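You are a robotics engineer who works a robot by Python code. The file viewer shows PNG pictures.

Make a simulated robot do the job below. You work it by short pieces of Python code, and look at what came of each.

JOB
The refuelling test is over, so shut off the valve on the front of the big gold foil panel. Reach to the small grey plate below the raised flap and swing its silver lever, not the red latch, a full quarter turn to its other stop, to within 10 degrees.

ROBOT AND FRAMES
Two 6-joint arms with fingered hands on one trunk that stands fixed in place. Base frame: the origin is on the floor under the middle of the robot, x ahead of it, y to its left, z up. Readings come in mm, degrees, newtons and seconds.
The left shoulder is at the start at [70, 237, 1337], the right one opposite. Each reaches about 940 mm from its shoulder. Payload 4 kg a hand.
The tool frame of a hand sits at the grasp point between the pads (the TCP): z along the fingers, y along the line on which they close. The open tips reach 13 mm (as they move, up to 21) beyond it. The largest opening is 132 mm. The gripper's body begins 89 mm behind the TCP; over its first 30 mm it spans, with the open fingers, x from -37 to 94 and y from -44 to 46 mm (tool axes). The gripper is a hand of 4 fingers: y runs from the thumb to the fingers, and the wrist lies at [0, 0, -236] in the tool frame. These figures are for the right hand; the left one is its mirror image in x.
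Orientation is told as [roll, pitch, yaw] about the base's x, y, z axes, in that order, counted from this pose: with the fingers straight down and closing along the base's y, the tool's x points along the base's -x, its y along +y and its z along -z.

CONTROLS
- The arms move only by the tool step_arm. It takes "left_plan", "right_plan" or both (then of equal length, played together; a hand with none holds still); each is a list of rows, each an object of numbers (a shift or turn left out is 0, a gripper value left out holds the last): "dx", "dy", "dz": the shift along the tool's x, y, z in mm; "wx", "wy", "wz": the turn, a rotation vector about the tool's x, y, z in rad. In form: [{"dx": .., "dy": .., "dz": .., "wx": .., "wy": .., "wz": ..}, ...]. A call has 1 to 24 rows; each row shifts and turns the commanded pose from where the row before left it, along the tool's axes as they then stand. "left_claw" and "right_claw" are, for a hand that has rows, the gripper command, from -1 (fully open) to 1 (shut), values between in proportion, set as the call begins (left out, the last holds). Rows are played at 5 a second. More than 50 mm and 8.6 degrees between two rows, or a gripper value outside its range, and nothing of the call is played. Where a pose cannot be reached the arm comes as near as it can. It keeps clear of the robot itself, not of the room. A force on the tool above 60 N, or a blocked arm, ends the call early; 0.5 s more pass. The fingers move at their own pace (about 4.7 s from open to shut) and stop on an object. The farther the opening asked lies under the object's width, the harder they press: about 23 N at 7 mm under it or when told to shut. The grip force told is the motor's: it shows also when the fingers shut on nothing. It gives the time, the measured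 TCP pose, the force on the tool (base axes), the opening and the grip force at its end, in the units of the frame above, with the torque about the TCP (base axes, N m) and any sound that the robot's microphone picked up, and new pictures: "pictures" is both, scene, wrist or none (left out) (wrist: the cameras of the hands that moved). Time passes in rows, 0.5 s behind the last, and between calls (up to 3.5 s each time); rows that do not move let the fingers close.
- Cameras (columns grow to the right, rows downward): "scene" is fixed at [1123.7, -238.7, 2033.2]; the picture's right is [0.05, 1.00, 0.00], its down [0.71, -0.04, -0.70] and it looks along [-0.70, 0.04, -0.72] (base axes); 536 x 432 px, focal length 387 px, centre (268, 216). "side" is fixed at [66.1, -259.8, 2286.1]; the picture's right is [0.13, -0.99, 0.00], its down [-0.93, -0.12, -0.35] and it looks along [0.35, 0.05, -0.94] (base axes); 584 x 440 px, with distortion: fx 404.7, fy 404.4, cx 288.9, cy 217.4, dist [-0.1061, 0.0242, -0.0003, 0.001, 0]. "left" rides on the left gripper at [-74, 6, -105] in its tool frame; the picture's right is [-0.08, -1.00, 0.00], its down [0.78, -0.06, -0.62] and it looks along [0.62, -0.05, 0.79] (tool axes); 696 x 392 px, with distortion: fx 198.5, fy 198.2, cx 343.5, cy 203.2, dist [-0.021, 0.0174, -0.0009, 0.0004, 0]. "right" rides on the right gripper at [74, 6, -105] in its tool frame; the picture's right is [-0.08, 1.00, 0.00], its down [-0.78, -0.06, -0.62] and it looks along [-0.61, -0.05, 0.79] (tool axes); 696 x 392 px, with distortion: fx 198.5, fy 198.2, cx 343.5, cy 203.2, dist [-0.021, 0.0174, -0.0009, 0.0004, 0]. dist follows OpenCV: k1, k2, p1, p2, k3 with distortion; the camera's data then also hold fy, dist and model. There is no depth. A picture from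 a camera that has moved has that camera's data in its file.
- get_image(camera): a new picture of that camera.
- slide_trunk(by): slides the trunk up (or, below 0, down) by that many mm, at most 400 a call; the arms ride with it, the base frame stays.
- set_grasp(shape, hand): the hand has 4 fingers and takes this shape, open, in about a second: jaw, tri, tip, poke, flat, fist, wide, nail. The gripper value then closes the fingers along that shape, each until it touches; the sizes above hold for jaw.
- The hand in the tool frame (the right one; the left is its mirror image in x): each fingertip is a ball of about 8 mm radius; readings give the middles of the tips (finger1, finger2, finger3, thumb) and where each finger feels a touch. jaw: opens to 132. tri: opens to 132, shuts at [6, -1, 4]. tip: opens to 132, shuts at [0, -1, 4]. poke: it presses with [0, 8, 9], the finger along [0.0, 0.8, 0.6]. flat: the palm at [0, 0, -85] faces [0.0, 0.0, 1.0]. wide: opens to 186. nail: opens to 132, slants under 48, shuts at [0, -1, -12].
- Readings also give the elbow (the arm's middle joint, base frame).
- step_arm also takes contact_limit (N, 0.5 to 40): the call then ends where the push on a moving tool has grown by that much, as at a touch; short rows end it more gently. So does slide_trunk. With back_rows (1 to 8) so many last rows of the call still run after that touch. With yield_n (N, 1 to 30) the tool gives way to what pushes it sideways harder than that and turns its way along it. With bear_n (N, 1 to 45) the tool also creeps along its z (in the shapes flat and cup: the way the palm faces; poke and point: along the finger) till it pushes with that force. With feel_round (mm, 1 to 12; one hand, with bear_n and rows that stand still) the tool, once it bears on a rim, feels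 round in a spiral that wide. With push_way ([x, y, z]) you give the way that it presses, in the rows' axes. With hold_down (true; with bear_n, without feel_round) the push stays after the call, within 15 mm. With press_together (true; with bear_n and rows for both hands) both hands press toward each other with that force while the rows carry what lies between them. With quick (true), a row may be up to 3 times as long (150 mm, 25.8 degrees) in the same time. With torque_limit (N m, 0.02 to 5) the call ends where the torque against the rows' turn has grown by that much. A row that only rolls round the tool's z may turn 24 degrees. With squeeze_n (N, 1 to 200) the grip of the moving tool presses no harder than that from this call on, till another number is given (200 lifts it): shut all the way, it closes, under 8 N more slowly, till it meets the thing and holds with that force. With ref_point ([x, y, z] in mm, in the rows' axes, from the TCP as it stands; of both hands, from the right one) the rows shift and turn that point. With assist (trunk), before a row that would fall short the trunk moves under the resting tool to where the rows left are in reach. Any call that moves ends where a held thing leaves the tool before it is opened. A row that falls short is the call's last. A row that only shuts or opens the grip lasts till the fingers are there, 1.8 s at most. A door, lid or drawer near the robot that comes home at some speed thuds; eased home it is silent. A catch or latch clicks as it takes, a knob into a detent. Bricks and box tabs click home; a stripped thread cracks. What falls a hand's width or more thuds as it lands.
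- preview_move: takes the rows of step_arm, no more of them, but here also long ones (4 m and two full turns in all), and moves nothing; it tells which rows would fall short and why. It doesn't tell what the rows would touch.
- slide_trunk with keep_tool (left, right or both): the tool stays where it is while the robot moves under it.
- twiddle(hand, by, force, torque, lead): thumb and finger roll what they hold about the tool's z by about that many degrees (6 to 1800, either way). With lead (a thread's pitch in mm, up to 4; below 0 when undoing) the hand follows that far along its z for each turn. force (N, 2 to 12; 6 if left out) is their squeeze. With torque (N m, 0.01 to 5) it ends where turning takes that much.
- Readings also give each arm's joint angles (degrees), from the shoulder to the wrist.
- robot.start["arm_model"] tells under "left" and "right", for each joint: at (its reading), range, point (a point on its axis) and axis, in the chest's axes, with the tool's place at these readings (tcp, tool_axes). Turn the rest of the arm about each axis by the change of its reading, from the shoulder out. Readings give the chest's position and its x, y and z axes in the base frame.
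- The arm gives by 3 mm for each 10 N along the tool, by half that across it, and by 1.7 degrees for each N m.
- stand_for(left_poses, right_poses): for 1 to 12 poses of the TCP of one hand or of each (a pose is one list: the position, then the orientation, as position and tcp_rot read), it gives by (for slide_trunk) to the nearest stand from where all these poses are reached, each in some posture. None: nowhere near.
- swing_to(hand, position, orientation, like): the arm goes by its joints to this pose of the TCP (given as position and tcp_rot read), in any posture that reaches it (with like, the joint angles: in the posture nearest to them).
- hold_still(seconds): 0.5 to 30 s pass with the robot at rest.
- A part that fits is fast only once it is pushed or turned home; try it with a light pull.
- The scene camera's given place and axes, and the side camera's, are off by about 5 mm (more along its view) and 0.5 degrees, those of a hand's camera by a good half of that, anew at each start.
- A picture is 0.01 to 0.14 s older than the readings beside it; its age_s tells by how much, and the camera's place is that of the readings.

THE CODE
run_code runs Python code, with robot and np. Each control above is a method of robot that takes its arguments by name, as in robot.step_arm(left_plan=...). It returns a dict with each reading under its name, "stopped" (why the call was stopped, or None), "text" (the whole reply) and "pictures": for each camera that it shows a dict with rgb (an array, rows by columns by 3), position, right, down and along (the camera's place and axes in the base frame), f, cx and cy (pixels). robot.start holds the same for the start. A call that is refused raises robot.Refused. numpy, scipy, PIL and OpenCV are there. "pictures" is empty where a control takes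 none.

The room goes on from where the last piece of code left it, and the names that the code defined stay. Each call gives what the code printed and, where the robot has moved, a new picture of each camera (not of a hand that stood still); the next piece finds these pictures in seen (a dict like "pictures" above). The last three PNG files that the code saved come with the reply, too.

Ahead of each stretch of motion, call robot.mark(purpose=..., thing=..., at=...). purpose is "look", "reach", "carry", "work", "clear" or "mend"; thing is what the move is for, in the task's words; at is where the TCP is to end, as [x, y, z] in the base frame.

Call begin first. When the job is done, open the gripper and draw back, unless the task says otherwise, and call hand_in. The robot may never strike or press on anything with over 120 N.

Request:
begin()

```text
The code runs in /workdir/runs/start0.
t: 0.0
left_position: [435.6, 369.6, 1283.2]
left_tcp_rot: [-0.2, -0.1, 0.0]
left_force: [-0.9, -0.2, -0.7]
left_ft_torque: [-0.04, 0.01, 0.02]
left_gripper_width: 131.8
left_finger_force: 0.0
left_shape: jaw
left_fingertips: [[-23.0, 73.6, 5.3], [0.3, 74.0, 4.3], [22.8, 73.5, 4.9], [0.2, -75.8, 3.2]]
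left_joint angles: [-3.1, 146.6, 0.0, 114.9, -36.7, 66.3, -75.4]
left_elbow: [116.0, 433.5, 1634.8]
right_position: [360.1, -389.5, 1396.7]
right_tcp_rot: [0.0, -0.1, 0.0]
right_force: [-0.6, -0.5, -0.2]
right_ft_torque: [0.01, 0.01, 0.03]
right_gripper_width: 131.8
right_finger_force: 0.1
right_shape: jaw
right_fingertips: [[22.6, 73.6, 5.2], [-0.6, 73.7, 5.1], [-23.6, 73.7, 4.7], [0.3, -74.6, 4.0]]
right_joint angles: [15.8, 143.7, 0.0, 112.5, -34.8, 87.3, 103.1]
right_elbow: [21.0, -452.9, 1623.7]
trunk travel left (down, up): [-819.0, 121.0]
chest position: [1.2, 0.5, 1336.8]
chest axes: [[1.0, -0.0002, -0.0002], [0.0002, 1.0, 0.0], [0.0002, 0.0, 1.0]]
at 0 s; pictures: scene, right, left, side
```

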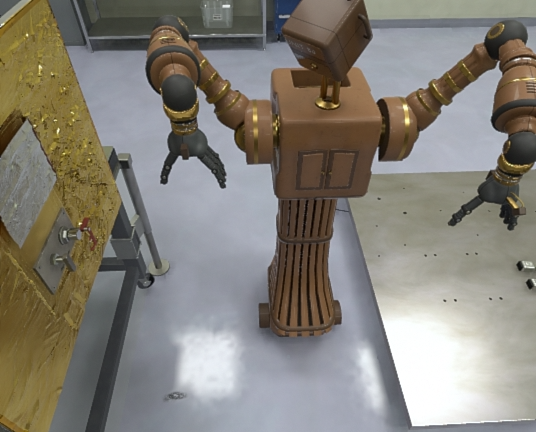

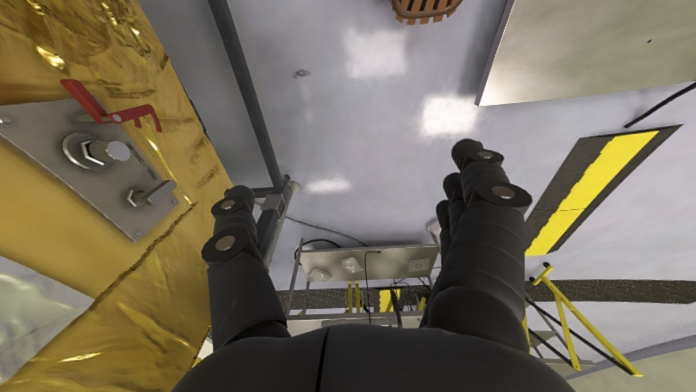

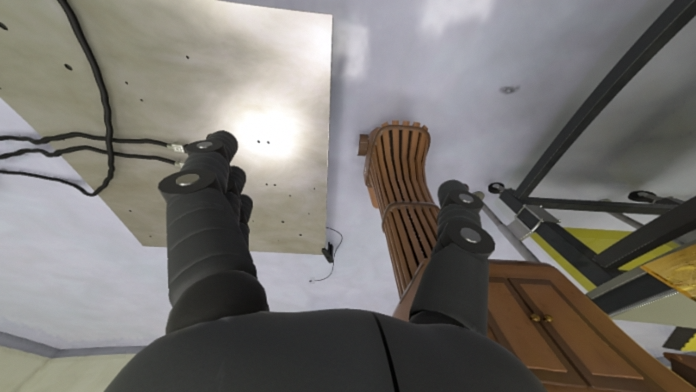

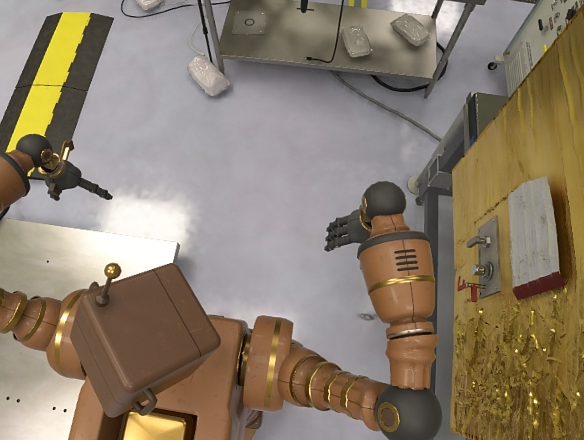

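```python
from PIL import Image
import cv2
P=robot.start['pictures']
for k,v in P.items():
    print(k,{a:(b if a!='rgb' else b.shape) for a,b in v.items()})
def crop(p,box,s,name):
    im=Image.fromarray(p['rgb']).crop(box)
    im=im.resize((im.width*s,im.height*s),Image.BICUBIC); im.save(name)
crop(P['scene'],(0,180,130,320),7,'a.png')
crop(P['right'],(0,60,220,260),5,'b.png')
crop(P['side'],(440,160,584,320),6,'c.png')
print(robot.start['arm_model'])
print(robot.start.keys())
```

```text
scene {'position': array([1123.7, -238.7, 2033.2]), 'right': array([0.0507, 0.9987, 0.    ]), 'down': array([ 0.715 , -0.0363, -0.6982]), 'along': array([-0.6973,  0.0354, -0.7159]), 'f': 386.6, 'cx': 268.0, 'cy': 216.0, 'age_s': 0.103, 'rgb': (432, 536, 3)}
right {'position': array([ 284.1, -384. , 1500.9]), 'right': array([0.0784, 0.9969, 0.0014]), 'down': array([ 0.7853, -0.0626,  0.616 ]), 'along': array([ 0.6142, -0.0472, -0.7877]), 'f': 198.5, 'cx': 343.5, 'cy': 203.2, 'fy': 198.2, 'dist': array([-0.021 ,  0.0174, -0.0009,  0.0004,  0.    ]), 'model': 'radial', 'age_s': 0.116, 'rgb': (392, 696, 3)}
left {'position': array([ 510.2,  375.9, 1388.7]), 'right': array([ 0.0786, -0.9969,  0.0032]), 'down': array([-0.7856, -0.06  ,  0.6159]), 'along': array([-0.6138, -0.0509, -0.7878]), 'f': 198.5, 'cx': 343.5, 'cy': 203.2, 'fy': 198.2, 'dist': array([-0.021 ,  0.0174, -0.0009,  0.0004,  0.    ]), 'model': 'radial', 'age_s': 0.086, 'rgb': (392, 696, 3)}
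side {'position': array([  66.1, -259.8, 2286.1]), 'right': array([ 0.1337, -0.991 ,  0.    ]), 'down': array([-0.9269, -0.125 , -0.354 ]), 'along': array([ 0.3508,  0.0473, -0.9353]), 'f': 404.7, 'cx': 288.9, 'cy': 217.4, 'fy': 404.4, 'dist': array([-0.1061,  0.0242, -0.0003,  0.001 ,  0.    ]), 'model': 'radial', 'age_s': 0.087, 'rgb': (440, 584, 3)}
{'left': {'at': [-3.05, 146.62, 0.0, 114.92, -36.67, 66.33, -75.4], 'range': [[-66.0, 170.0], [-23.0, 147.0], [0.0, 0.0], [2.0, 144.0], [-164.0, 164.0], [-115.0, 115.0], [-172.0, 172.0]], 'point': [[69.7, 163.8, 0.3], [69.7, 236.7, 0.3], [74.4, 295.9, 89.9], [116.8, 433.9, 297.5], [228.1, 424.1, 276.8], [434.2, 370.3, 184.0], [434.3, 370.1, 129.0]], 'axis': [[0.0, -1.0, 0.0], [0.9986, 0.0, -0.053], [0.0, 0.0, 0.0], [-0.0292, 0.8351, -0.5494], [-0.887, 0.2318, 0.3994], [0.2519, 0.9678, -0.0023], [-0.0016, 0.0028, 1.0]], 'slides': [False, False, False, False, False, False, False], 'tcp': [434.6, 369.6, -52.4], 'tool_axes': [[-1.0, -0.0002, -0.0016], [-0.0002, 1.0, -0.0028], [0.0016, -0.0028, -1.0]]}, 'right': {'at': [15.75, 143.65, 0.0, 112.53, -34.83, 87.33, 103.14], 'range': [[-66.0, 170.0], [-23.0, 147.0], [0.0, 0.0], [2.0, 144.0], [-164.0, 164.0], [-115.0, 115.0], [-172.0, 172.0]], 'point': [[69.7, -163.8, 0.3], [69.7, -236.7, 0.3], [46.1, -300.4, 83.6], [21.3, -449.1, 286.6], [132.9, -441.4, 307.2], [358.8, -388.7, 296.5], [358.9, -388.7, 241.5]], 'axis': [[0.0, -1.0, 0.0], [-0.9624, 0.0, -0.2718], [0.0, 0.0, 0.0], [-0.1611, 0.8054, 0.5704], [0.9728, 0.2271, -0.046], [-0.2273, 0.9738, -0.0001], [0.0007, 0.0, -1.0]], 'slides': [False, False, False, False, False, False, False], 'tcp': [359.0, -388.7, 60.2], 'tool_axes': [[-1.0, 0.0001, -0.0007], [0.0001, 1.0, 0.0], [0.0007, 0.0, -1.0]]}}
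dict_keys(['stopped', 'text', 't', 'left_position', 'left_tcp_rot', 'left_force', 'left_ft_torque', 'left_gripper_width', 'left_finger_force', 'left_shape', 'left_fingertips', 'left_joint angles', 'left_elbow', 'right_position', 'right_tcp_rot', 'right_force', 'right_ft_torque', 'right_gripper_width', 'right_finger_force', 'right_shape', 'right_fingertips', 'right_joint angles', 'right_elbow', 'trunk travel left (down, up)', 'chest position', 'chest axes', 'pictures', 'arm_model'])
at 0 s; pictures: a.png, b.png, c.png
```

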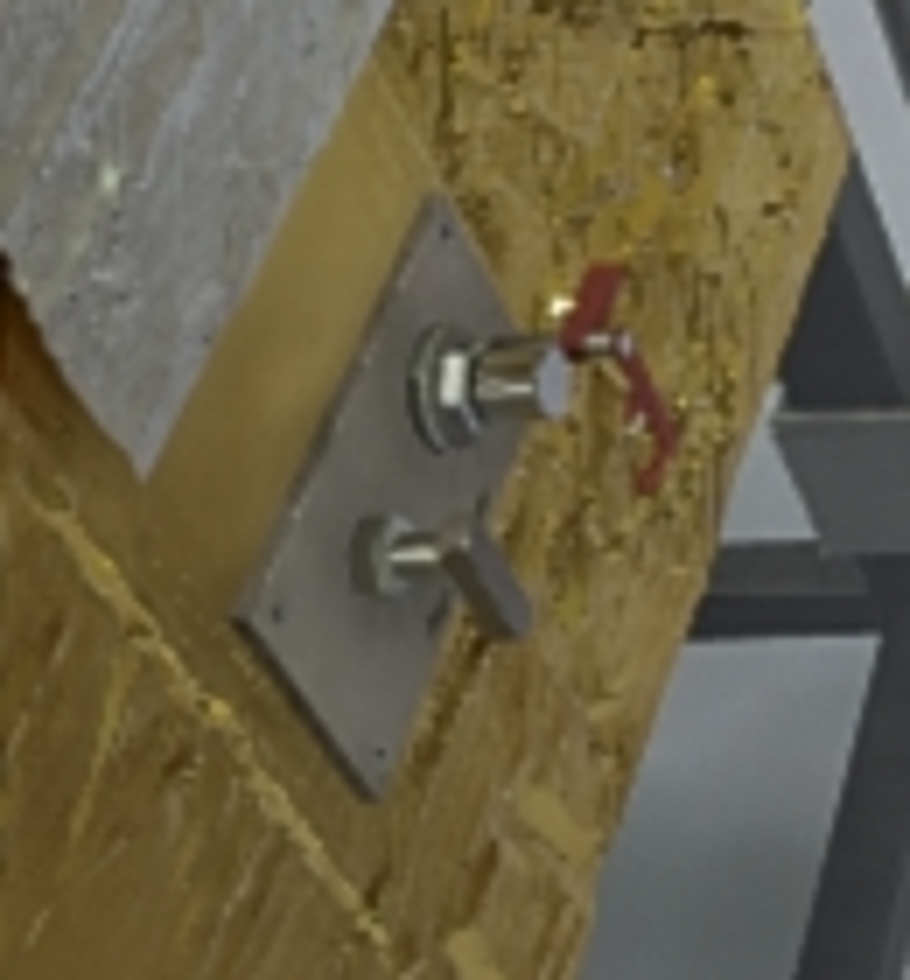

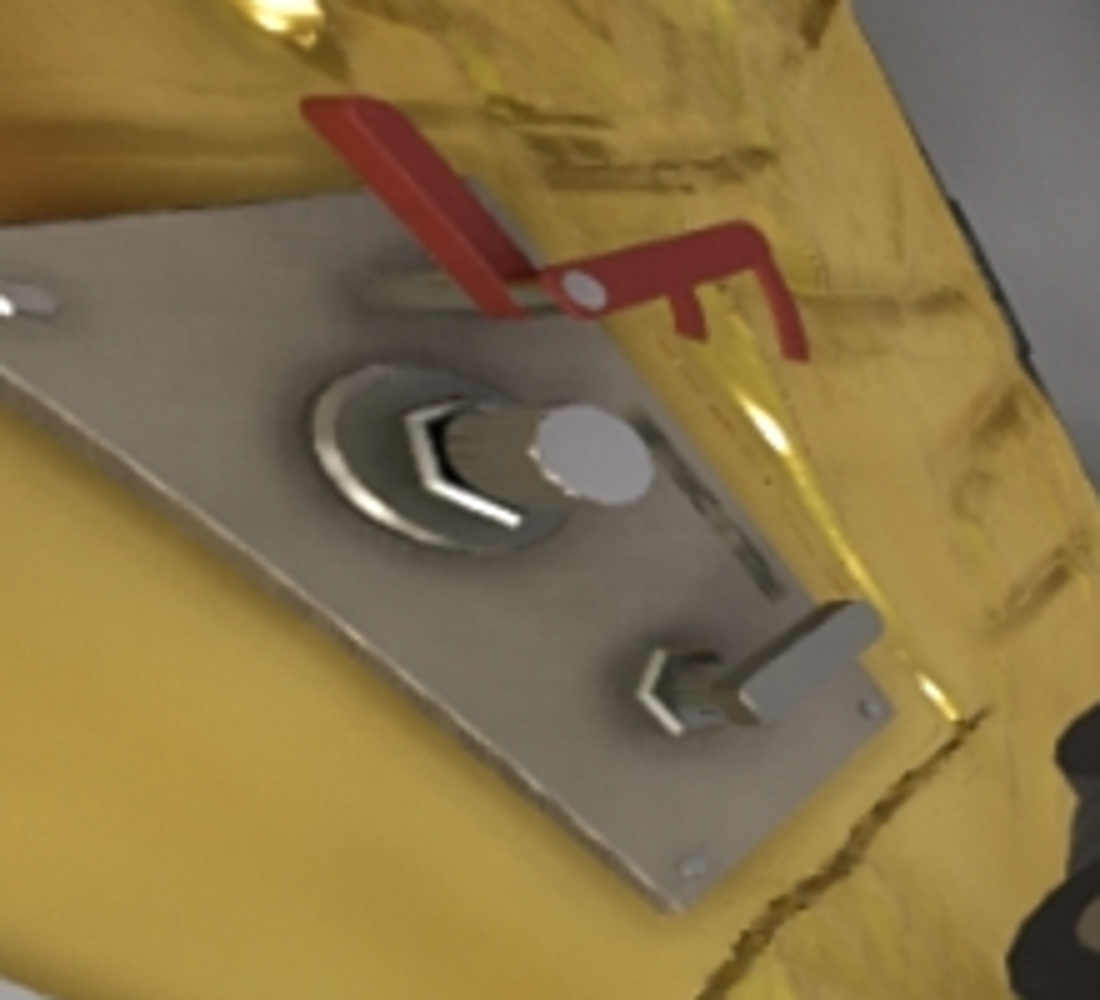

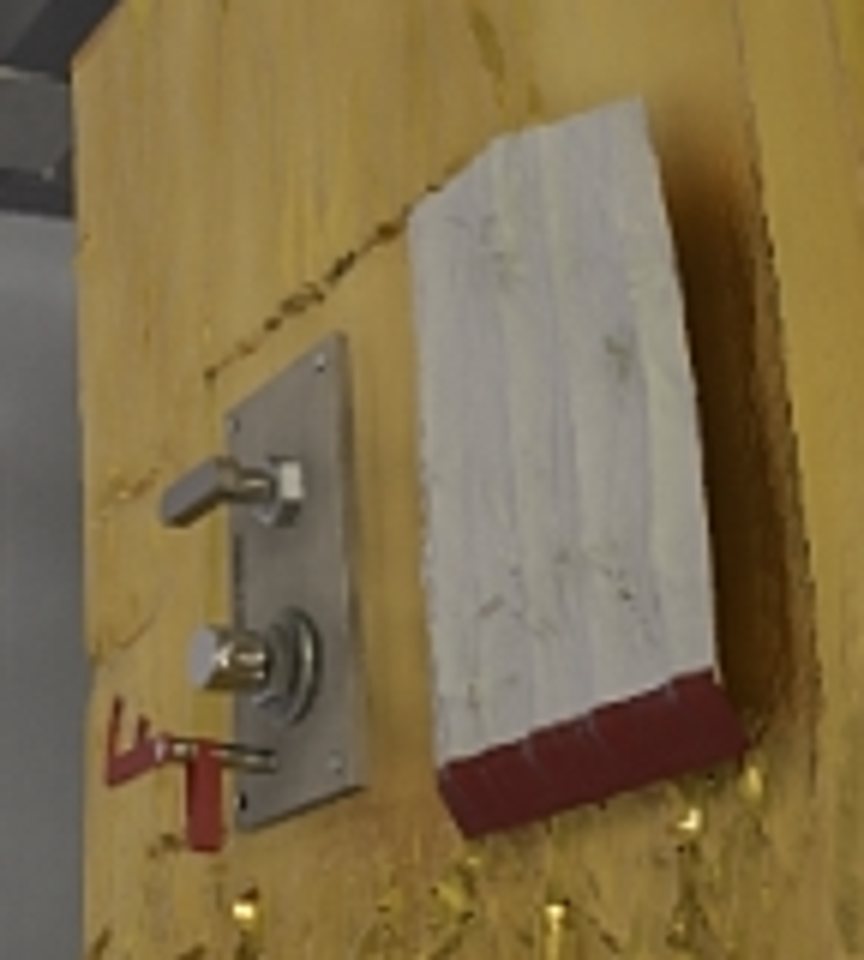

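```python
def ray(p,uv):
    K=np.array([[p['f'],0,p['cx']],[0,p.get('fy',p['f']),p['cy']],[0,0,1]])
    n=cv2.undistortPoints(np.array([[uv]],float),K,np.array(p.get('dist',np.zeros(5))))[0,0]
    d=n[0]*p['right']+n[1]*p['down']+p['along']
    return np.array(p['position']),d/np.linalg.norm(d)
def proj(p,X):
    K=np.array([[p['f'],0,p['cx']],[0,p.get('fy',p['f']),p['cy']],[0,0,1]])
    X=np.atleast_2d(X)-p['position']
    c=np.stack([X@p['right'],X@p['down'],X@p['along']],1)
    return cv2.projectPoints(c,np.zeros(3),np.zeros(3),K,np.array(p.get('dist',np.zeros(5))))[0][:,0]
def tri(rs):
    A=np.zeros((3,3));b=np.zeros(3)
    for o,d in rs:
        M=np.eye(3)-np.outer(d,d);A+=M;b+=M@o
    X=np.linalg.solve(A,b)
    return X,[round(float(np.linalg.norm(np.cross(X-o,d))),1) for o,d in rs]
B={'scene':((0,180),7),'right':((0,60),5),'side':((440,160),6)}
def r0(k,c):
    (x,y),s=B[k]; return ray(P[k],(x+(c[0]+.5)/s-.5,y+(c[1]+.5)/s-.5))
pts={'s_topfar':dict(scene=(277,612),right=(692,865),side=(321,362)),
's_botfar':dict(scene=(380,752),right=(870,708),side=(235,425)),
's_topnear':dict(scene=(446,230),right=(15,300),side=(335,765)),
'c_topfar':dict(scene=(240,620),right=(678,912),side=(338,333)),
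'c_botfar':dict(scene=(380,800),right=(893,715),side=(226,412)),
'c_botnear':dict(right=(478,178),side=(238,830)),
'cap':dict(scene=(553,381),right=(595,455),side=(203,657)),
'pin':dict(scene=(622,345),right=(584,289),side=(160,748)),
'ltip':dict(scene=(522,625),right=(868,618),side=(168,512)),
'lroot':dict(scene=(468,535),right=(755,705),side=(218,470)),
'nut':dict(scene=(392,555),right=(690,690),side=(275,490)),
}
X={}
for n,d in pts.items():
    X[n],e=tri([r0(k,c) for k,c in d.items()]);print(n,X[n].round(1),e)
a=X['s_topfar']-X['s_topnear'];b=X['s_topfar']-X['s_botfar']
n=np.cross(b,a);print(n/np.linalg.norm(n),a,b)
crop(P['scene'],(0,0,268,432),3,'a.png')
crop(P['right'],(110,160,190,230),12,'b.png')
crop(P['side'],(456,225,506,260),18,'c.png')
```

```text
s_topfar [ 517.7 -773.8 1255.8] [3.7, 3.7, 3.6]
s_botfar [ 516.6 -772.2 1165.8] [4.8, 5.0, 4.2]
s_topnear [ 328.5 -772.5 1257.5] [4.5, 3.3, 2.6]
c_topfar [ 529.1 -777.6 1266.9] [3.8, 3.2, 3.2]
c_botfar [ 528.5 -774.2 1153.9] [3.1, 3.6, 4.2]
c_botnear [ 317.7 -773.6 1150.6] [2.7, 2.7]
cap [ 380.  -728.2 1222. ] [3.8, 3.6, 2.7]
pin [ 340.6 -717.8 1200. ] [4.5, 3.7, 3.3]
ltip [ 465.1 -732.4 1175.5] [3.1, 2.8, 2.1]
lroot [ 466.3 -732.2 1232.6] [3.0, 4.0, 3.8]
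nut [ 465.1 -764.9 1221.1] [3.1, 3.5, 3.0]
[0.00730583 0.99982388 0.01728704] [189.20443586  -1.35296453  -1.71052363] [ 1.1100695  -1.56397835 89.98605389]
at 0 s; pictures: a.png, b.png, c.png
```

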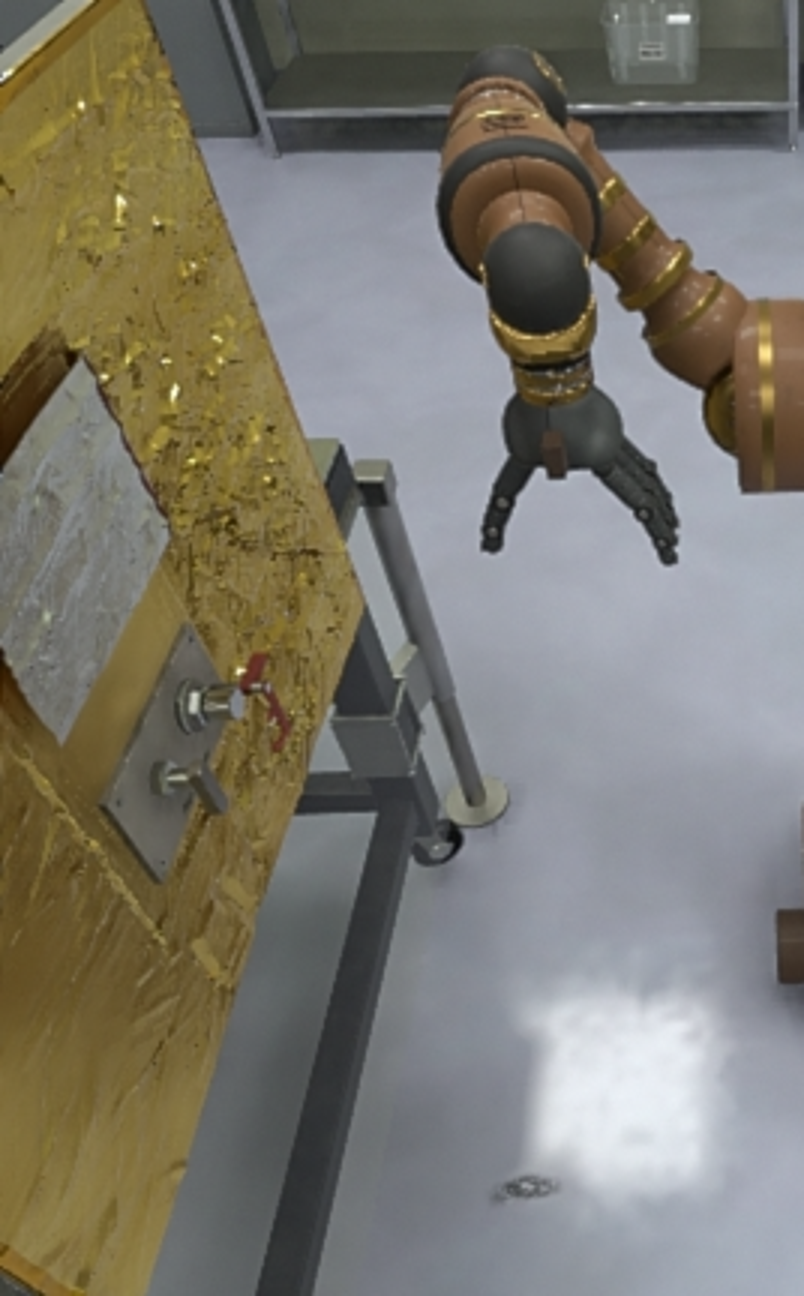

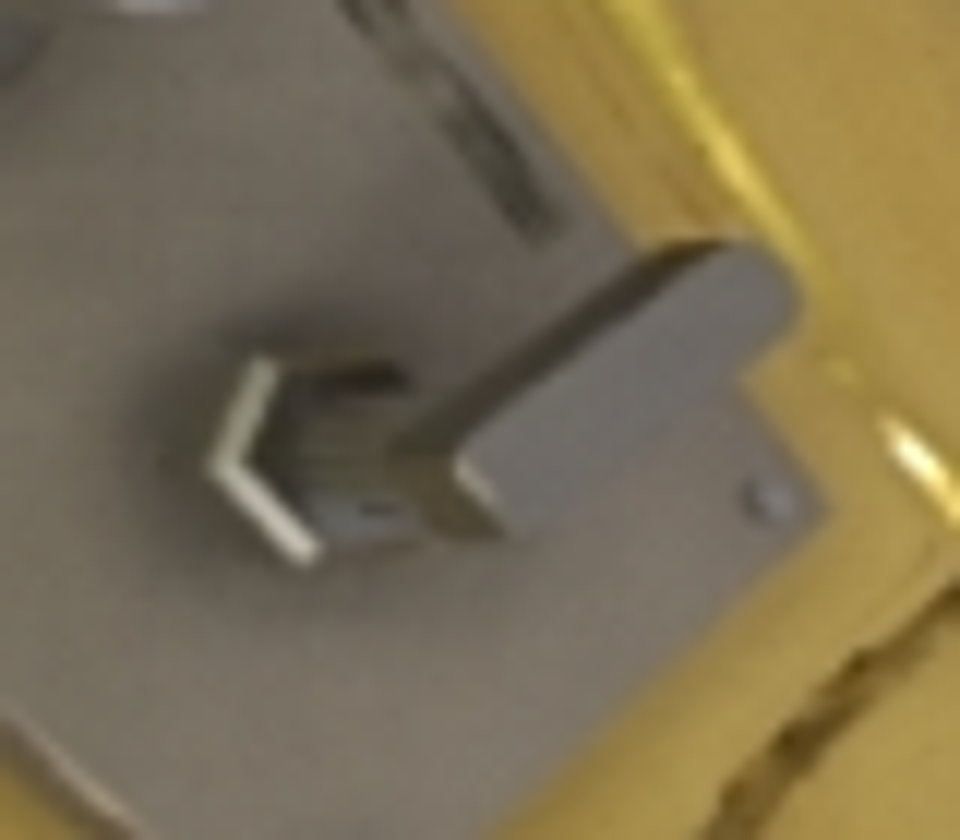

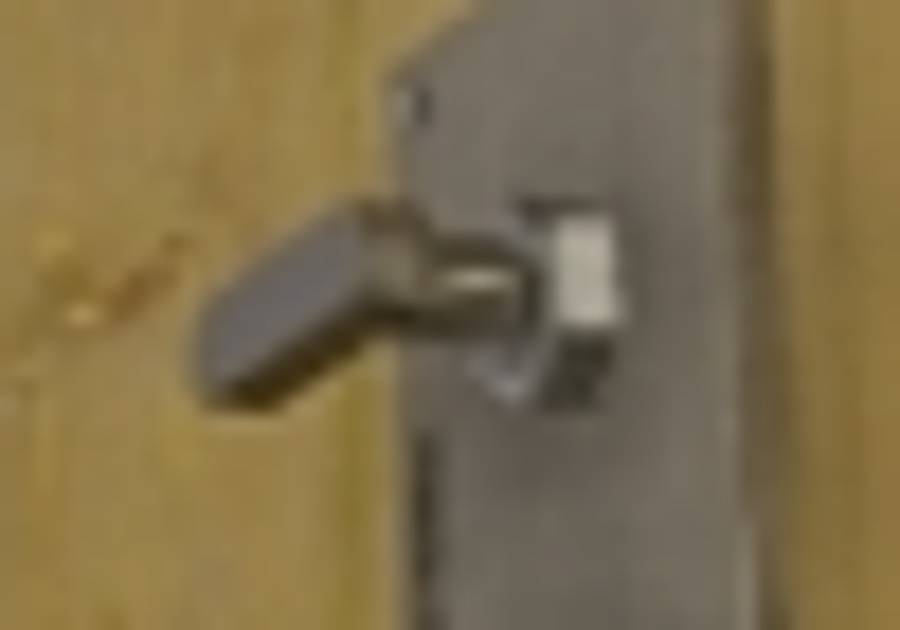

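```python
from scipy.spatial.transform import Rotation as Rot, Slerp
from scipy.optimize import least_squares
# flap
def rs(c): return ray(P['scene'],((c[0]+.5)/3-.5,(c[1]+.5)/3-.5))
for n,a,b in [('low far',(62,742),(410,213)),('low near',(168,535),(440,768)),('top near',(80,358),(712,668))]:
    print(n,*tri([rs(a),r0('side',b)]))
def rect(p,y,x0,x1,z0,z1,s,name):
    xs=np.arange(x1,x0,-1/s);zs=np.arange(z1,z0,-1/s)
    G=np.stack(np.broadcast_arrays(xs[None,:],y,zs[:,None]),-1).reshape(-1,3)
    uv=proj(p,G).reshape(len(zs),len(xs),2).astype(np.float32)
    im=cv2.remap(p['rgb'],uv[...,0],uv[...,1],cv2.INTER_CUBIC)
    Image.fromarray(im).save(name);return im
rect(P['right'],-773,290,560,1120,1300,3,'a.png')
R0=np.diag([-1.,1,-1])
def RofRPY(r): return Rot.from_euler('xyz',r,degrees=True).as_matrix()@R0
def RPY(R): return Rot.from_matrix(R@R0.T).as_euler('xyz',degrees=True)
am=robot.start['arm_model']['right'];chest=np.array(robot.start['chest position'])
def fk(q):
    R=np.eye(3);t=np.zeros(3);ps=[]
    for i in range(7):
        p=np.array(am['point'][i]);ps.append(R@p+t+chest)
        Ri=Rot.from_rotvec(np.array(am['axis'][i])*np.radians(q[i]-am['at'][i])).as_matrix()
        t=R@(p-Ri@p)+t;R=R@Ri
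    return R@np.array(am['tcp'])+t+chest,R@np.array(am['tool_axes']).T,ps
def ik(p,R,q0):
    def f(q):
        a,b,_=fk(q);return np.r_[a-p,200*Rot.from_matrix(b@R.T).as_rotvec(),1e-3*(q-q0)]
    s=least_squares(f,q0);return s.x,s.cost
def rows(poses):
    out=[]
    for (p0,Ra),(p1,Rb) in zip(poses[:-1],poses[1:]):
        d=Ra.T@(p1-p0);w=Rot.from_matrix(Ra.T@Rb).as_rotvec()
        out.append(dict(zip(['dx','dy','dz','wx','wy','wz'],map(float,np.r_[d,w]))))
    return out
def line(p0,Ra,p1,Rb,n,ease=0.):
    t=np.linspace(0,1,n+1);t=(1-ease)*t+ease*(3*t**2-2*t**3)
    sl=Slerp([0,1],Rot.from_matrix([Ra,Rb]))
    return [(p0+(p1-p0)*u,sl(min(u,1)).as_matrix()) for u in t]
p0=np.array(robot.start['right_position']);Ra=RofRPY(robot.start['right_tcp_rot'])
Rg=np.array([[0,0,1.],[-1,0,0],[0,-1,0]]).T
print(np.linalg.det(Rg),RPY(Rg))
pre=np.array([465.5,-670,1202.]);g=np.array([465.5,-733,1202.]);piv=np.array([465.5,-733,1222.])
path=line(p0,Ra,pre,Rg,20,.5)
path2=line(pre,Rg,g,Rg,3)
arc=[]
for a in np.linspace(0,90,7):
    Q=Rot.from_rotvec([0,-np.radians(a),0]).as_matrix();arc.append((piv+Q@(g-piv),Q@Rg))
q=np.array(am['at'])
for p,R in path+path2[1:]+arc[1:]:
    q,c=ik(p,R,q);ps=fk(q)[2];print(p.round(),q.round(),round(c,2),ps[3].round(),ps[5].round())
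print(robot.preview_move(right_plan=rows(path))['text'])
```

```text
low far [ 545.44300173 -759.97482843 1369.06895714] [1.0, 1.0]
low near [ 306.32688853 -760.74859702 1367.42833401] [1.7, 1.7]
top near [ 304.26059867 -760.00154089 1544.49440756] [1.9, 1.9]
solution.py:74: UserWarning: Gimbal lock detected. Setting third angle to zero since it is not possible to uniquely determine all angles.
1.0 [-90.  90.   0.]
[ 360. -390. 1397.] [ 16. 143.  -0. 113. -35.  87. 103.] 0.0 [  22. -450. 1622.] [ 360. -390. 1633.]
[ 363. -398. 1391.] [ 14. 144.  -0. 112. -36.  88. 101.] 0.0 [  33. -447. 1626.] [ 371. -389. 1627.]
[ 367. -407. 1384.] [ 11. 145.   0. 111. -38.  89.  98.] 0.0 [  45. -442. 1631.] [ 384. -389. 1619.]
[ 371. -419. 1376.] [  8. 146.  -0. 110. -40.  89.  95.] 0.0 [  60. -437. 1635.] [ 399. -387. 1609.]
[ 376. -432. 1367.] [  5. 147.  -0. 110. -43.  90.  91.] 0.0 [  77. -432. 1639.] [ 414. -385. 1596.]
[ 382. -446. 1357.] [  1. 148.  -0. 109. -46.  90.  88.] 0.0 [  96. -426. 1642.] [ 430. -383. 1579.]
[ 387. -462. 1346.] [ -2. 149.  -0. 109. -50.  90.  85.] 0.0 [ 115. -421. 1642.] [ 446. -380. 1560.]
[ 393. -478. 1335.] [ -6. 150.  -0. 108. -54.  90.  82.] 0.0 [ 135. -417. 1641.] [ 460. -378. 1538.]
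[ 400. -495. 1323.] [-10. 150.  -0. 108. -59.  90.  79.] 0.0 [ 156. -414. 1638.] [ 473. -375. 1514.]
[ 406. -512. 1311.] [-14. 151.  -0. 109. -65.  90.  77.] 0.0 [ 176. -412. 1633.] [ 483. -373. 1486.]
[ 413. -530. 1299.] [-18. 151.  -0. 109. -70.  90.  75.] 0.0 [ 195. -412. 1625.] [ 491. -372. 1457.]
[ 419. -547. 1287.] [-21. 150.  -0. 109. -77.  91.  74.] 0.0 [ 213. -414. 1615.] [ 497. -373. 1426.]
[ 426. -565. 1275.] [-25. 149.  -0. 110. -83.  92.  73.] 0.0 [ 230. -418. 1603.] [ 499. -375. 1395.]
[ 432. -581. 1264.] [-29. 148.  -0. 110. -90.  93.  72.] 0.0 [ 245. -425. 1589.] [ 499. -378. 1364.]
[ 438. -598. 1252.] [-32. 147.  -0. 110. -97.  94.  71.] 0.0 [ 257. -433. 1574.] [ 497. -384. 1334.]
[ 444. -613. 1242.] [ -36.  145.   -0.  110. -104.   96.   70.] 0.0 [ 267. -442. 1557.] [ 493. -391. 1305.]
[ 449. -627. 1232.] [ -39.  143.   -0.  110. -111.   98.   68.] 0.0 [ 274. -453. 1541.] [ 488. -399. 1278.]
[ 454. -640. 1223.] [ -41.  141.   -0.  110. -117.   99.   66.] 0.0 [ 278. -463. 1524.] [ 482. -408. 1254.]
[ 459. -652. 1214.] [ -44.  139.   -0.  109. -123.  101.   64.] 0.0 [ 280. -472. 1510.] [ 476. -417. 1233.]
[ 462. -662. 1208.] [ -46.  137.    0.  109. -129.  102.   63.] 0.0 [ 281. -481. 1497.] [ 470. -426. 1216.]
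[ 466. -670. 1202.] [ -48.  135.    0.  108. -133.  103.   61.] 0.0 [ 281. -488. 1486.] [ 465. -434. 1202.]
[ 466. -691. 1202.] [ -47.  132.    0.  106. -137.  102.   58.] 0.0 [ 267. -503. 1478.] [ 465. -455. 1202.]
[ 466. -712. 1202.] [ -46.  129.    0.  104. -140.  101.   55.] 0.0 [ 254. -516. 1469.] [ 465. -476. 1202.]
[ 466. -733. 1202.] [ -46.  126.    0.  101. -144.   99.   52.] 0.0 [ 243. -527. 1461.] [ 465. -497. 1202.]
[ 471. -733. 1203.] [ -46.  127.    0.  101. -142.   98.   68.] 0.0 [ 249. -522. 1463.] [ 471. -497. 1203.]
[ 476. -733. 1205.] [ -47.  128.    0.  100. -141.   98.   83.] 0.0 [ 254. -518. 1466.] [ 475. -497. 1205.]
[ 480. -733. 1208.] [ -47.  129.    0.   99. -141.   97.   98.] 0.0 [ 257. -515. 1468.] [ 480. -497. 1208.]
[ 483. -733. 1212.] [ -47.  129.    0.   99. -140.   97.  112.] 0.0 [ 258. -513. 1470.] [ 483. -497. 1212.]
[ 485. -733. 1217.] [ -46.  130.    0.   99. -140.   97.  127.] 0.0 [ 257. -513. 1473.] [ 485. -497. 1217.]
[ 486. -733. 1222.] [ -45.  129.    0.   99. -140.   97.  141.] 0.0 [ 254. -513. 1475.] [ 485. -497. 1222.]
right hand would fall short: row 5, 6, 7, 8, 9, 10, 11, 12, 13, 15, 18 (row 5: joint 2 at its end (1 is at the shoulder); short by 17.0 mm and 6.0 degrees; another posture of the arm reaches the last pose; with assist the robot looks for a place from which the rows are in reach)
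right fingertips at the last pose, as now bent (base frame): [[390.0, -674.0, 1225.0], [390.0, -674.0, 1202.0], [390.0, -674.0, 1179.0], [539.0, -673.0, 1202.0]]
at 0 s; pictures: scene, side, a.png
```

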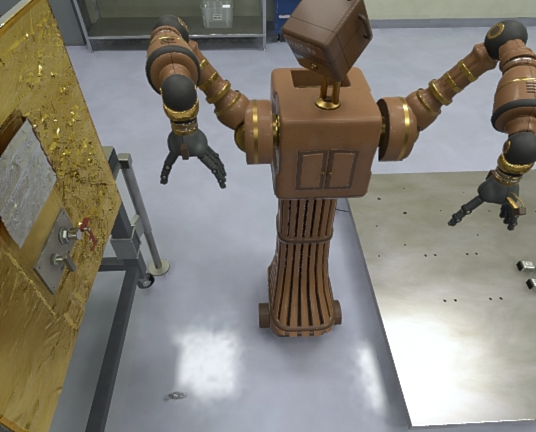

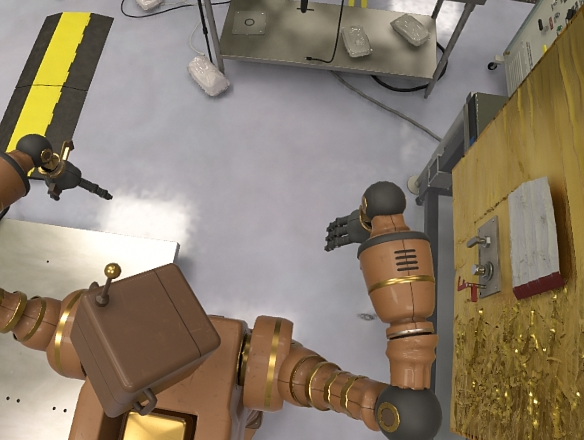

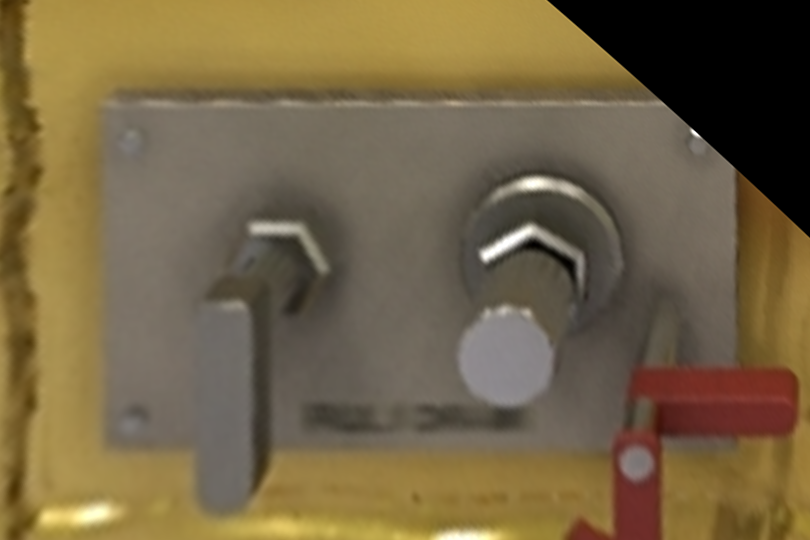

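```python
import warnings;warnings.filterwarnings('ignore')
q0,_=ik(p0,Ra,np.array(am['at']))
q1,_=ik(pre,Rg,np.array([-48,135,0,108,-133,103,61.]))
t=np.linspace(0,1,21);t=.6*t+.4*(3*t**2-2*t**3)
path=[fk(q0+(q1-q0)*u)[:2] for u in t]
rw=rows(path)
for (p,R),r in zip(path[1:],rw):
    v=np.array(list(r.values()));print(p.round(),R[:,2].round(2),np.linalg.norm(v[:3]).round(1),np.degrees(np.linalg.norm(v[3:])).round(1))
print(robot.preview_move(right_plan=rw)['text'])
```

```text
[ 364. -403. 1386.] [-0.03 -0.05 -1.  ] 17.5 3.8
[ 368. -419. 1375.] [-0.06 -0.11 -0.99] 20.0 4.4
[ 372. -437. 1363.] [-0.1  -0.18 -0.98] 21.9 5.0
[ 376. -456. 1350.] [-0.14 -0.25 -0.96] 23.3 5.6
[ 380. -477. 1338.] [-0.18 -0.33 -0.93] 24.2 6.0
[ 384. -498. 1326.] [-0.22 -0.41 -0.89] 24.6 6.4
[ 389. -519. 1314.] [-0.25 -0.49 -0.84] 24.5 6.8
[ 393. -540. 1304.] [-0.28 -0.57 -0.78] 24.0 7.0
[ 398. -560. 1293.] [-0.29 -0.64 -0.71] 23.2 7.2
[ 404. -579. 1284.] [-0.3  -0.71 -0.64] 22.0 7.3
[ 410. -597. 1275.] [-0.3  -0.77 -0.56] 20.6 7.4
[ 416. -612. 1266.] [-0.29 -0.83 -0.48] 19.1 7.3
[ 423. -626. 1258.] [-0.27 -0.88 -0.4 ] 17.6 7.2
[ 430. -638. 1249.] [-0.24 -0.92 -0.32] 16.1 6.9
[ 437. -648. 1241.] [-0.21 -0.95 -0.25] 14.6 6.6
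[ 444. -655. 1233.] [-0.17 -0.97 -0.18] 13.3 6.3
[ 450. -661. 1224.] [-0.12 -0.98 -0.13] 12.0 5.8
[ 456. -665. 1216.] [-0.08 -0.99 -0.08] 10.8 5.3
[ 461. -668. 1209.] [-0.04 -1.   -0.03] 9.6 4.6
[ 465. -670. 1202.] [-0. -1.  0.] 8.3 4.0
every row is in reach
right fingertips at the last pose, as now bent (base frame): [[390.0, -674.0, 1225.0], [390.0, -674.0, 1202.0], [390.0, -674.0, 1179.0], [539.0, -673.0, 1202.0]]
at 0 s; pictures: scene, side
```

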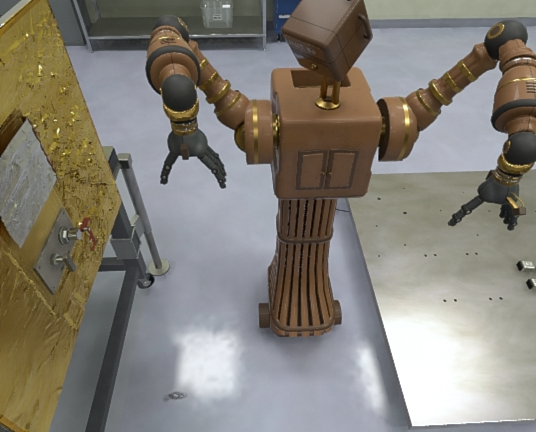

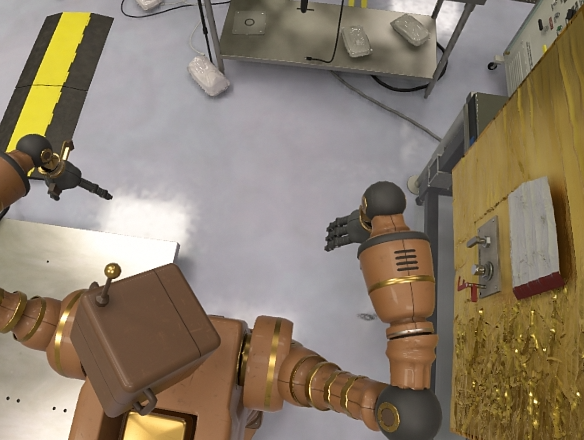

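```python
robot.mark(purpose='reach',thing='silver lever',at=[465.5,-733,1202])
r=robot.step_arm(right_plan=rw,right_claw=0.27,pictures='both')
print(r['text'])
P1=r['pictures']
print({a:b for a,b in P1['right'].items() if a!='rgb'})
for n in X: print(n,proj(P1['right'],X[n]).round(1))
crop(P1['right'],(250,60,490,260),5,'a.png')
```

```text
t: 4.5
left_position: [435.9, 369.4, 1283.3]
left_tcp_rot: [-0.2, 0.0, 0.0]
left_force: [0.6, 0.3, 0.3]
left_ft_torque: [0.01, 0.03, 0.0]
left_gripper_width: 131.8
left_finger_force: 0.0
left_shape: jaw
left_fingertips: [[-23.0, 73.6, 5.3], [0.3, 74.0, 4.3], [22.8, 73.5, 4.9], [0.2, -75.8, 3.2]]
left_joint angles: [-3.1, 146.6, 0.0, 114.9, -36.6, 66.3, -75.4]
left_elbow: [116.0, 433.5, 1634.8]
right_position: [465.0, -669.1, 1201.3]
right_tcp_rot: [47.6, 89.7, 137.6]
right_force: [0.0, 0.3, 0.2]
right_ft_torque: [0.0, 0.02, -0.02]
right_gripper_width: 47.5
right_finger_force: 0.0
right_shape: jaw
right_fingertips: [[23.2, 31.1, 5.0], [0.3, 32.1, 5.0], [-22.8, 31.1, 5.3], [-0.5, -33.8, 3.9]]
right_joint angles: [-47.7, 135.7, 0.0, 108.3, -132.7, 102.5, 60.9]
right_elbow: [281.0, -484.6, 1486.4]
right joints allow a turn about the tool's z of: [110.0, -230.0]
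trunk travel left (down, up): [-819.0, 121.0]
chest position: [1.4, 0.3, 1336.8]
chest axes: [[1.0, -0.0002, -0.0004], [0.0002, 1.0, 0.0001], [0.0004, -0.0001, 1.0]]
{'position': array([ 458.4, -563.8, 1275.3]), 'right': array([-9.972e-01,  1.000e-04, -7.470e-02]), 'down': array([ 0.0587,  0.6192, -0.783 ]), 'along': array([ 0.0462, -0.7853, -0.6175]), 'f': 198.5, 'cx': 343.5, 'cy': 203.2, 'fy': 198.2, 'dist': array([-0.021 ,  0.0174, -0.0009,  0.0004,  0.    ]), 'model': 'radial', 'age_s': 0.088}
s_topfar [[280.1  81.1]]
s_botfar [[301.2 169.4]]
s_topnear [[497.4  58.7]]
c_topfar [[265.2  67.1]]
c_botfar [[294.  177.9]]
c_botnear [[469.1 169.1]]
cap [[445.9 122.6]]
pin [[493.5 150.3]]
ltip [[344.2 176.8]]
lroot [[337.6 115.6]]
nut [[340.7 118.9]]
at 4 s; pictures: scene, right, side, a.png
```

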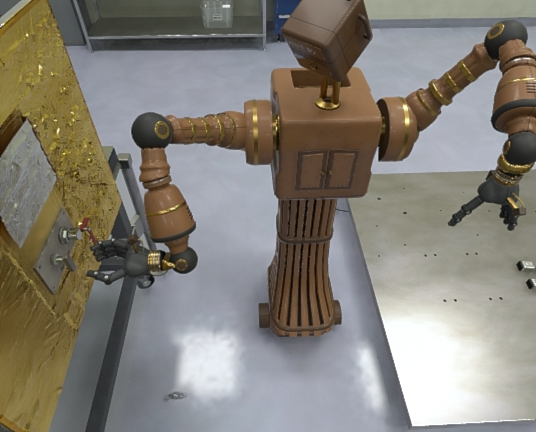

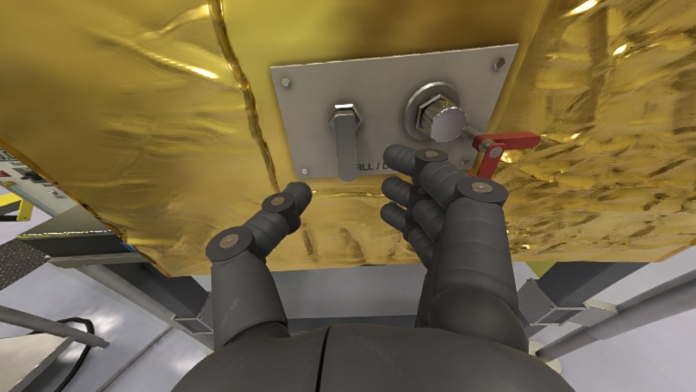

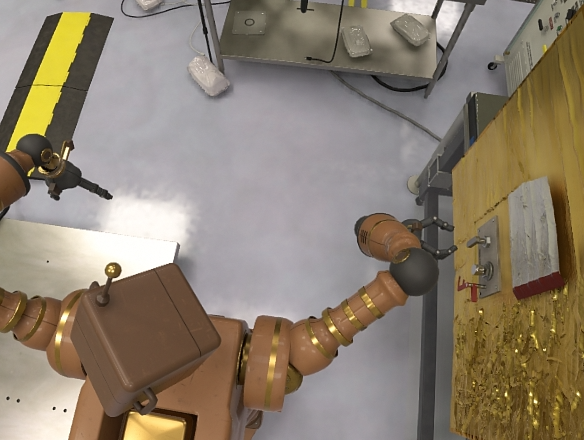

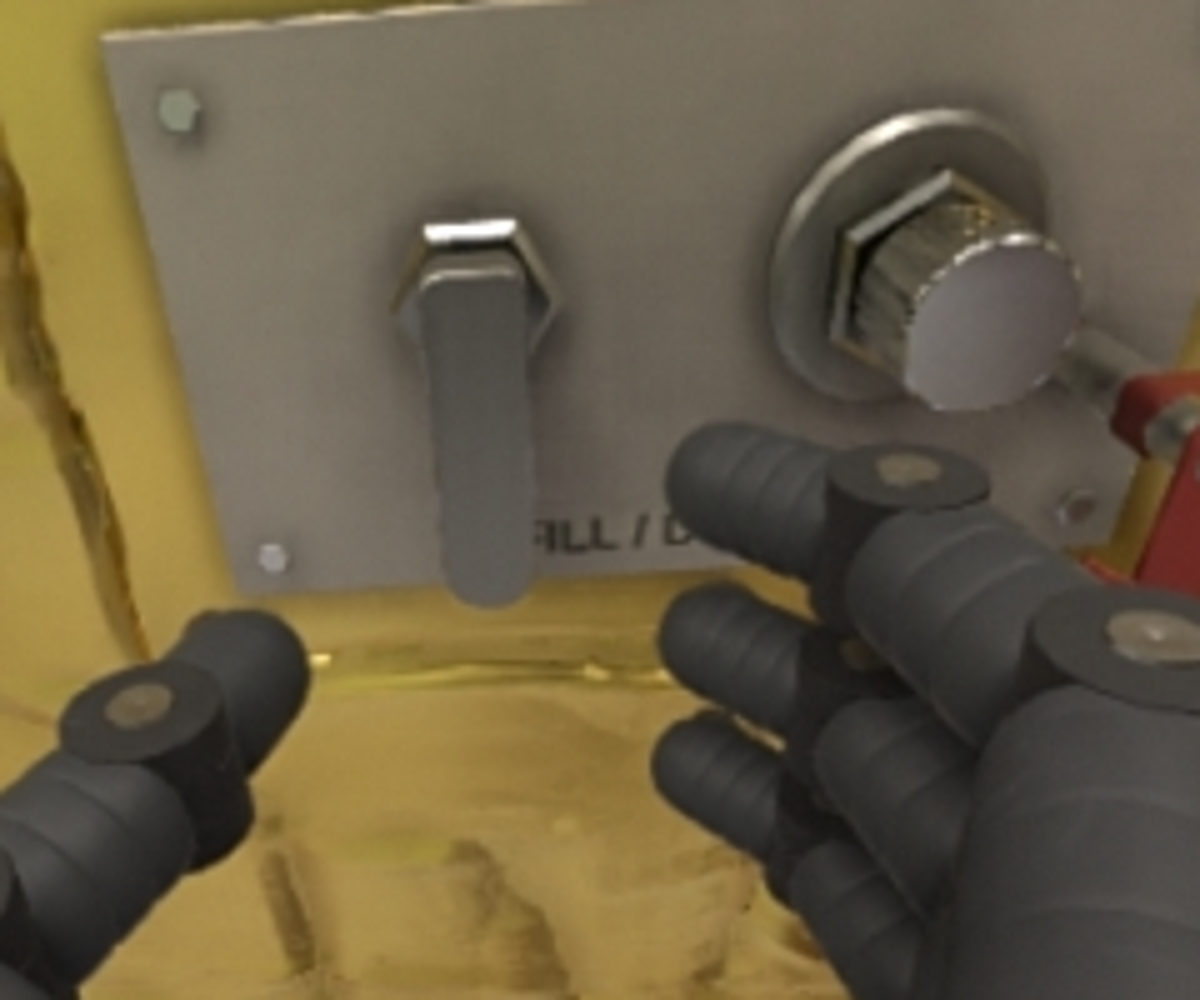

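```python
B['r1']=((250,60),5)
cams=dict(P);cams['r1']=P1['right']
def o(k,c):
    (x,y),s=B[k]; return np.array((x+(c[0]+.5)/s-.5,y+(c[1]+.5)/s-.5))
obs={n:{k:o(k,c) for k,c in d.items()} for n,d in pts.items() if n not in('nut','s_topnear')}
for n,c in dict(s_topfar=(179,110),s_botfar=(273,556),c_topfar=(104,40),c_botfar=(240,596),cap=(992,325),ltip=(490,607),lroot=(472,277)).items(): obs[n]['r1']=o('r1',c)
obs['lroot']['right']=np.array([110+485/12-.5,160+497/12-.5]);obs['ltip']['right']=np.array([110+778/12-.5,160+262/12-.5])
obs['lroot']['side']=np.array([456+362/18-.5,225+252/18-.5]);obs['ltip']['side']=np.array([456+198/18-.5,225+362/18-.5])
pc=np.array(r['right_position']);Rc=RofRPY(r['right_tcp_rot'])
tips=pc+np.array(r['right_fingertips'])@Rc.T
tip_px=[o('r1',c) for c in [(728,483),(712,636),(697,766),(252,665)]]
print(proj(cams['r1'],tips).round(1),np.round(tip_px,1))
names=list(obs)
def adj(c,v):
    M=np.stack([c['right'],c['down'],c['along']],1);M2=M@Rot.from_rotvec(np.radians(v[3:])).as_matrix()
    d=dict(c);d.update(position=c['position']+M@v[:3],right=M2[:,0],down=M2[:,1],along=M2[:,2]);return d
def cs(v): return dict(scene=adj(cams['scene'],v[:6]),side=adj(cams['side'],v[6:12]),right=adj(cams['right'],v[12:18]),r1=adj(cams['r1'],v[12:18]))
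def res(v):
    C=cs(v);out=[v[:18]/np.array([5,5,8,.5,.5,.5]*2+[3,3,3,.3,.3,.3])]
    for i,n in enumerate(names):
        for k,uv in obs[n].items(): out.append((proj(C[k],v[18+3*i:21+3*i])[0]-uv)/.6)
    out.append((proj(C['r1'],tips)-tip_px).ravel()/1.5)
    return np.concatenate(out)
s=least_squares(res,np.r_[np.zeros(18),np.concatenate([X[n] for n in names])]);print(s.cost,s.x[:18].round(2))
Y={n:s.x[18+3*i:21+3*i] for i,n in enumerate(names)};cal=s.x[:18].copy();C=cs(cal)
for n in Y: print(n,Y[n].round(1))
def ony(c,uv,y):
    a,d=ray(c,uv);return a+d*(y-a[1])/d[1]
yl=(Y['ltip'][1]+Y['lroot'][1])/2
for c in [(420,290),(526,285),(440,560),(535,555)]: print('edge',ony(C['r1'],o('r1',c),yl).round(1))
for y in (-760,-763,-766):
  print('nut',y,[ony(C['r1'],o('r1',c),y).round(1) for c in [(398,315),(556,305),(428,245),(514,238)]])
print('nutcorner',tri([ray(C['r1'],o('r1',(514,238))),ray(C['right'],(110+235/12-.5,160+460/12-.5))]))
print('lever back corner',tri([ray(C['r1'],o('r1',(518,252))),ray(C['right'],(110+392/12-.5,160+455/12-.5))]))
rect(C['r1'],yl,400,540,1150,1270,6,'a.png');
```

```text
[[391.2 152.2]
 [390.3 184.8]
 [386.8 211.1]
 [292.  193.1]] [[395.2 156.2]
 [392.  186.8]
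 [389.  212.8]
 [300.  192.6]]
12.367076155825018 [ 1.23 -0.77 -1.18 -0.07  0.14 -0.09  0.7  -0.14  1.64 -0.24  0.08 -0.05
 -3.24 -0.92 -2.84 -0.17  0.28 -0.4 ]
s_topfar [ 516.5 -773.3 1256.4]
s_botfar [ 516.2 -772.6 1164.4]
c_topfar [ 528.2 -777.1 1267.6]
c_botfar [ 527.3 -775.  1152.6]
c_botnear [ 316.8 -776.8 1151.1]
cap [ 379.5 -728.5 1222.3]
pin [ 339.4 -718.6 1199.9]
ltip [ 464.2 -732.4 1171.6]
lroot [ 464.1 -731.8 1234.4]
edge [ 472.6 -732.1 1233. ]
edge [ 455.3 -732.1 1232.7]
edge [ 473.6 -732.1 1183. ]
edge [ 455.1 -732.1 1182.8]
nut -760 [array([ 479.1, -760. , 1221.3]), array([ 448.7, -760. , 1221.2]), array([ 472.2, -760. , 1233.5]), array([ 456.3, -760. , 1233.6])]
nut -763 [array([ 479.4, -763. , 1220.5]), array([ 448.5, -763. , 1220.3]), array([ 472.4, -763. , 1232.8]), array([ 456.2, -763. , 1232.9])]
nut -766 [array([ 479.7, -766. , 1219.6]), array([ 448.3, -766. , 1219.5]), array([ 472.5, -766. , 1232.1]), array([ 456.1, -766. , 1232.3])]
nutcorner (array([ 456.23801654, -763.30673839, 1232.91310591]), [0.1, 0.1])
lever back corner (array([ 455.80120035, -738.34273358, 1235.78733661]), [0.7, 0.7])
at 4 s; pictures: a.png
```

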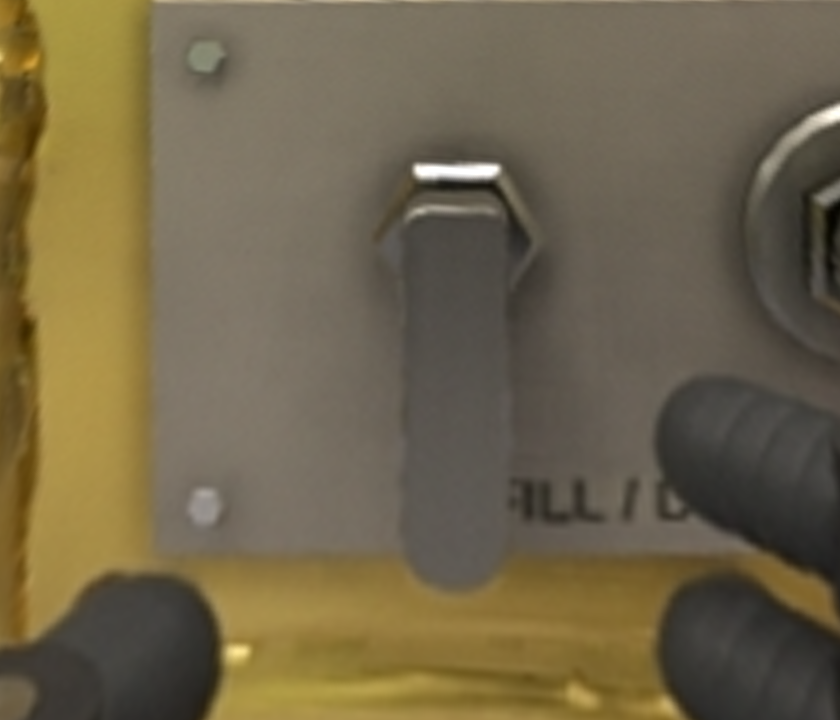

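```python
g=np.array([463.3,-733,1205.])
robot.mark(purpose='reach',thing='silver lever',at=g.tolist())
def show(r):
    print('\n'.join(l for l in r['text'].split('\n') if not l.startswith(('left_','chest','trunk'))))
r=robot.step_arm(right_plan=rows(line(pc,Rc,g,Rg,7,.7)),right_claw=0.42,pictures='wrist')
show(r)
crop(r['pictures']['right'],(230,90,470,290),4,'a.png')
if not r['stopped'] and np.linalg.norm(r['right_force'])<4:
    r=robot.step_arm(right_plan=[{'dx':0}]*4,right_claw=1,pictures='both')
    show(r)
    crop(r['pictures']['right'],(230,90,470,290),4,'b.png')
    crop(r['pictures']['side'],(420,205,520,285),10,'c.png')
```

```text
t: 6.4
right_position: [463.0, -733.7, 1205.6]
right_tcp_rot: [148.7, 89.7, -121.4]
right_force: [-0.4, -0.3, 0.6]
right_ft_torque: [-0.01, -0.02, 0.01]
right_gripper_width: 38.9
right_finger_force: 0.1
right_shape: jaw
right_fingertips: [[23.5, 27.2, 4.8], [-0.1, 26.6, 5.8], [-22.6, 27.4, 4.5], [0.2, -28.0, 2.8]]
right_joint angles: [-44.8, 125.2, 0.0, 101.9, -144.3, 99.9, 51.6]
right_elbow: [237.0, -530.1, 1461.3]
right joints allow a turn about the tool's z of: [120.0, -220.0]
t: 9.3
right_position: [463.2, -734.0, 1205.6]
right_tcp_rot: [143.3, 89.6, -126.8]
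right_force: [1.1, -0.7, -0.4]
right_mean force: [0.41, -0.24, -0.02]
right_ft_torque: [0.02, -0.02, -0.02]
right_gripper_width: 15.4
right_finger_force: 23.1
right_shape: jaw
right_fingertips: [[22.9, 14.0, 5.2], [0.0, 14.7, 5.3], [-22.6, 13.3, 5.4], [0.4, -16.4, 2.6]]
right_touch: [[23.1, 8.2, 5.2], [0.2, 7.5, 4.8], [-23.1, 7.7, 5.5], [0.0, -9.9, 2.6]]
right_joint angles: [-44.7, 125.1, 0.0, 101.9, -144.3, 100.0, 51.5]
right_elbow: [235.4, -528.8, 1459.8]
right joints allow a turn about the tool's z of: [120.0, -220.0]
Traceback (most recent call last):
  File "code7", line 13, in <module>
    crop(r['pictures']['side'],(420,205,520,285),10,'c.png')
         ~~~~~~~~~~~~~^^^^^^^^
KeyError: 'side'
at 9 s; pictures: scene, right, side, a.png, b.png
```

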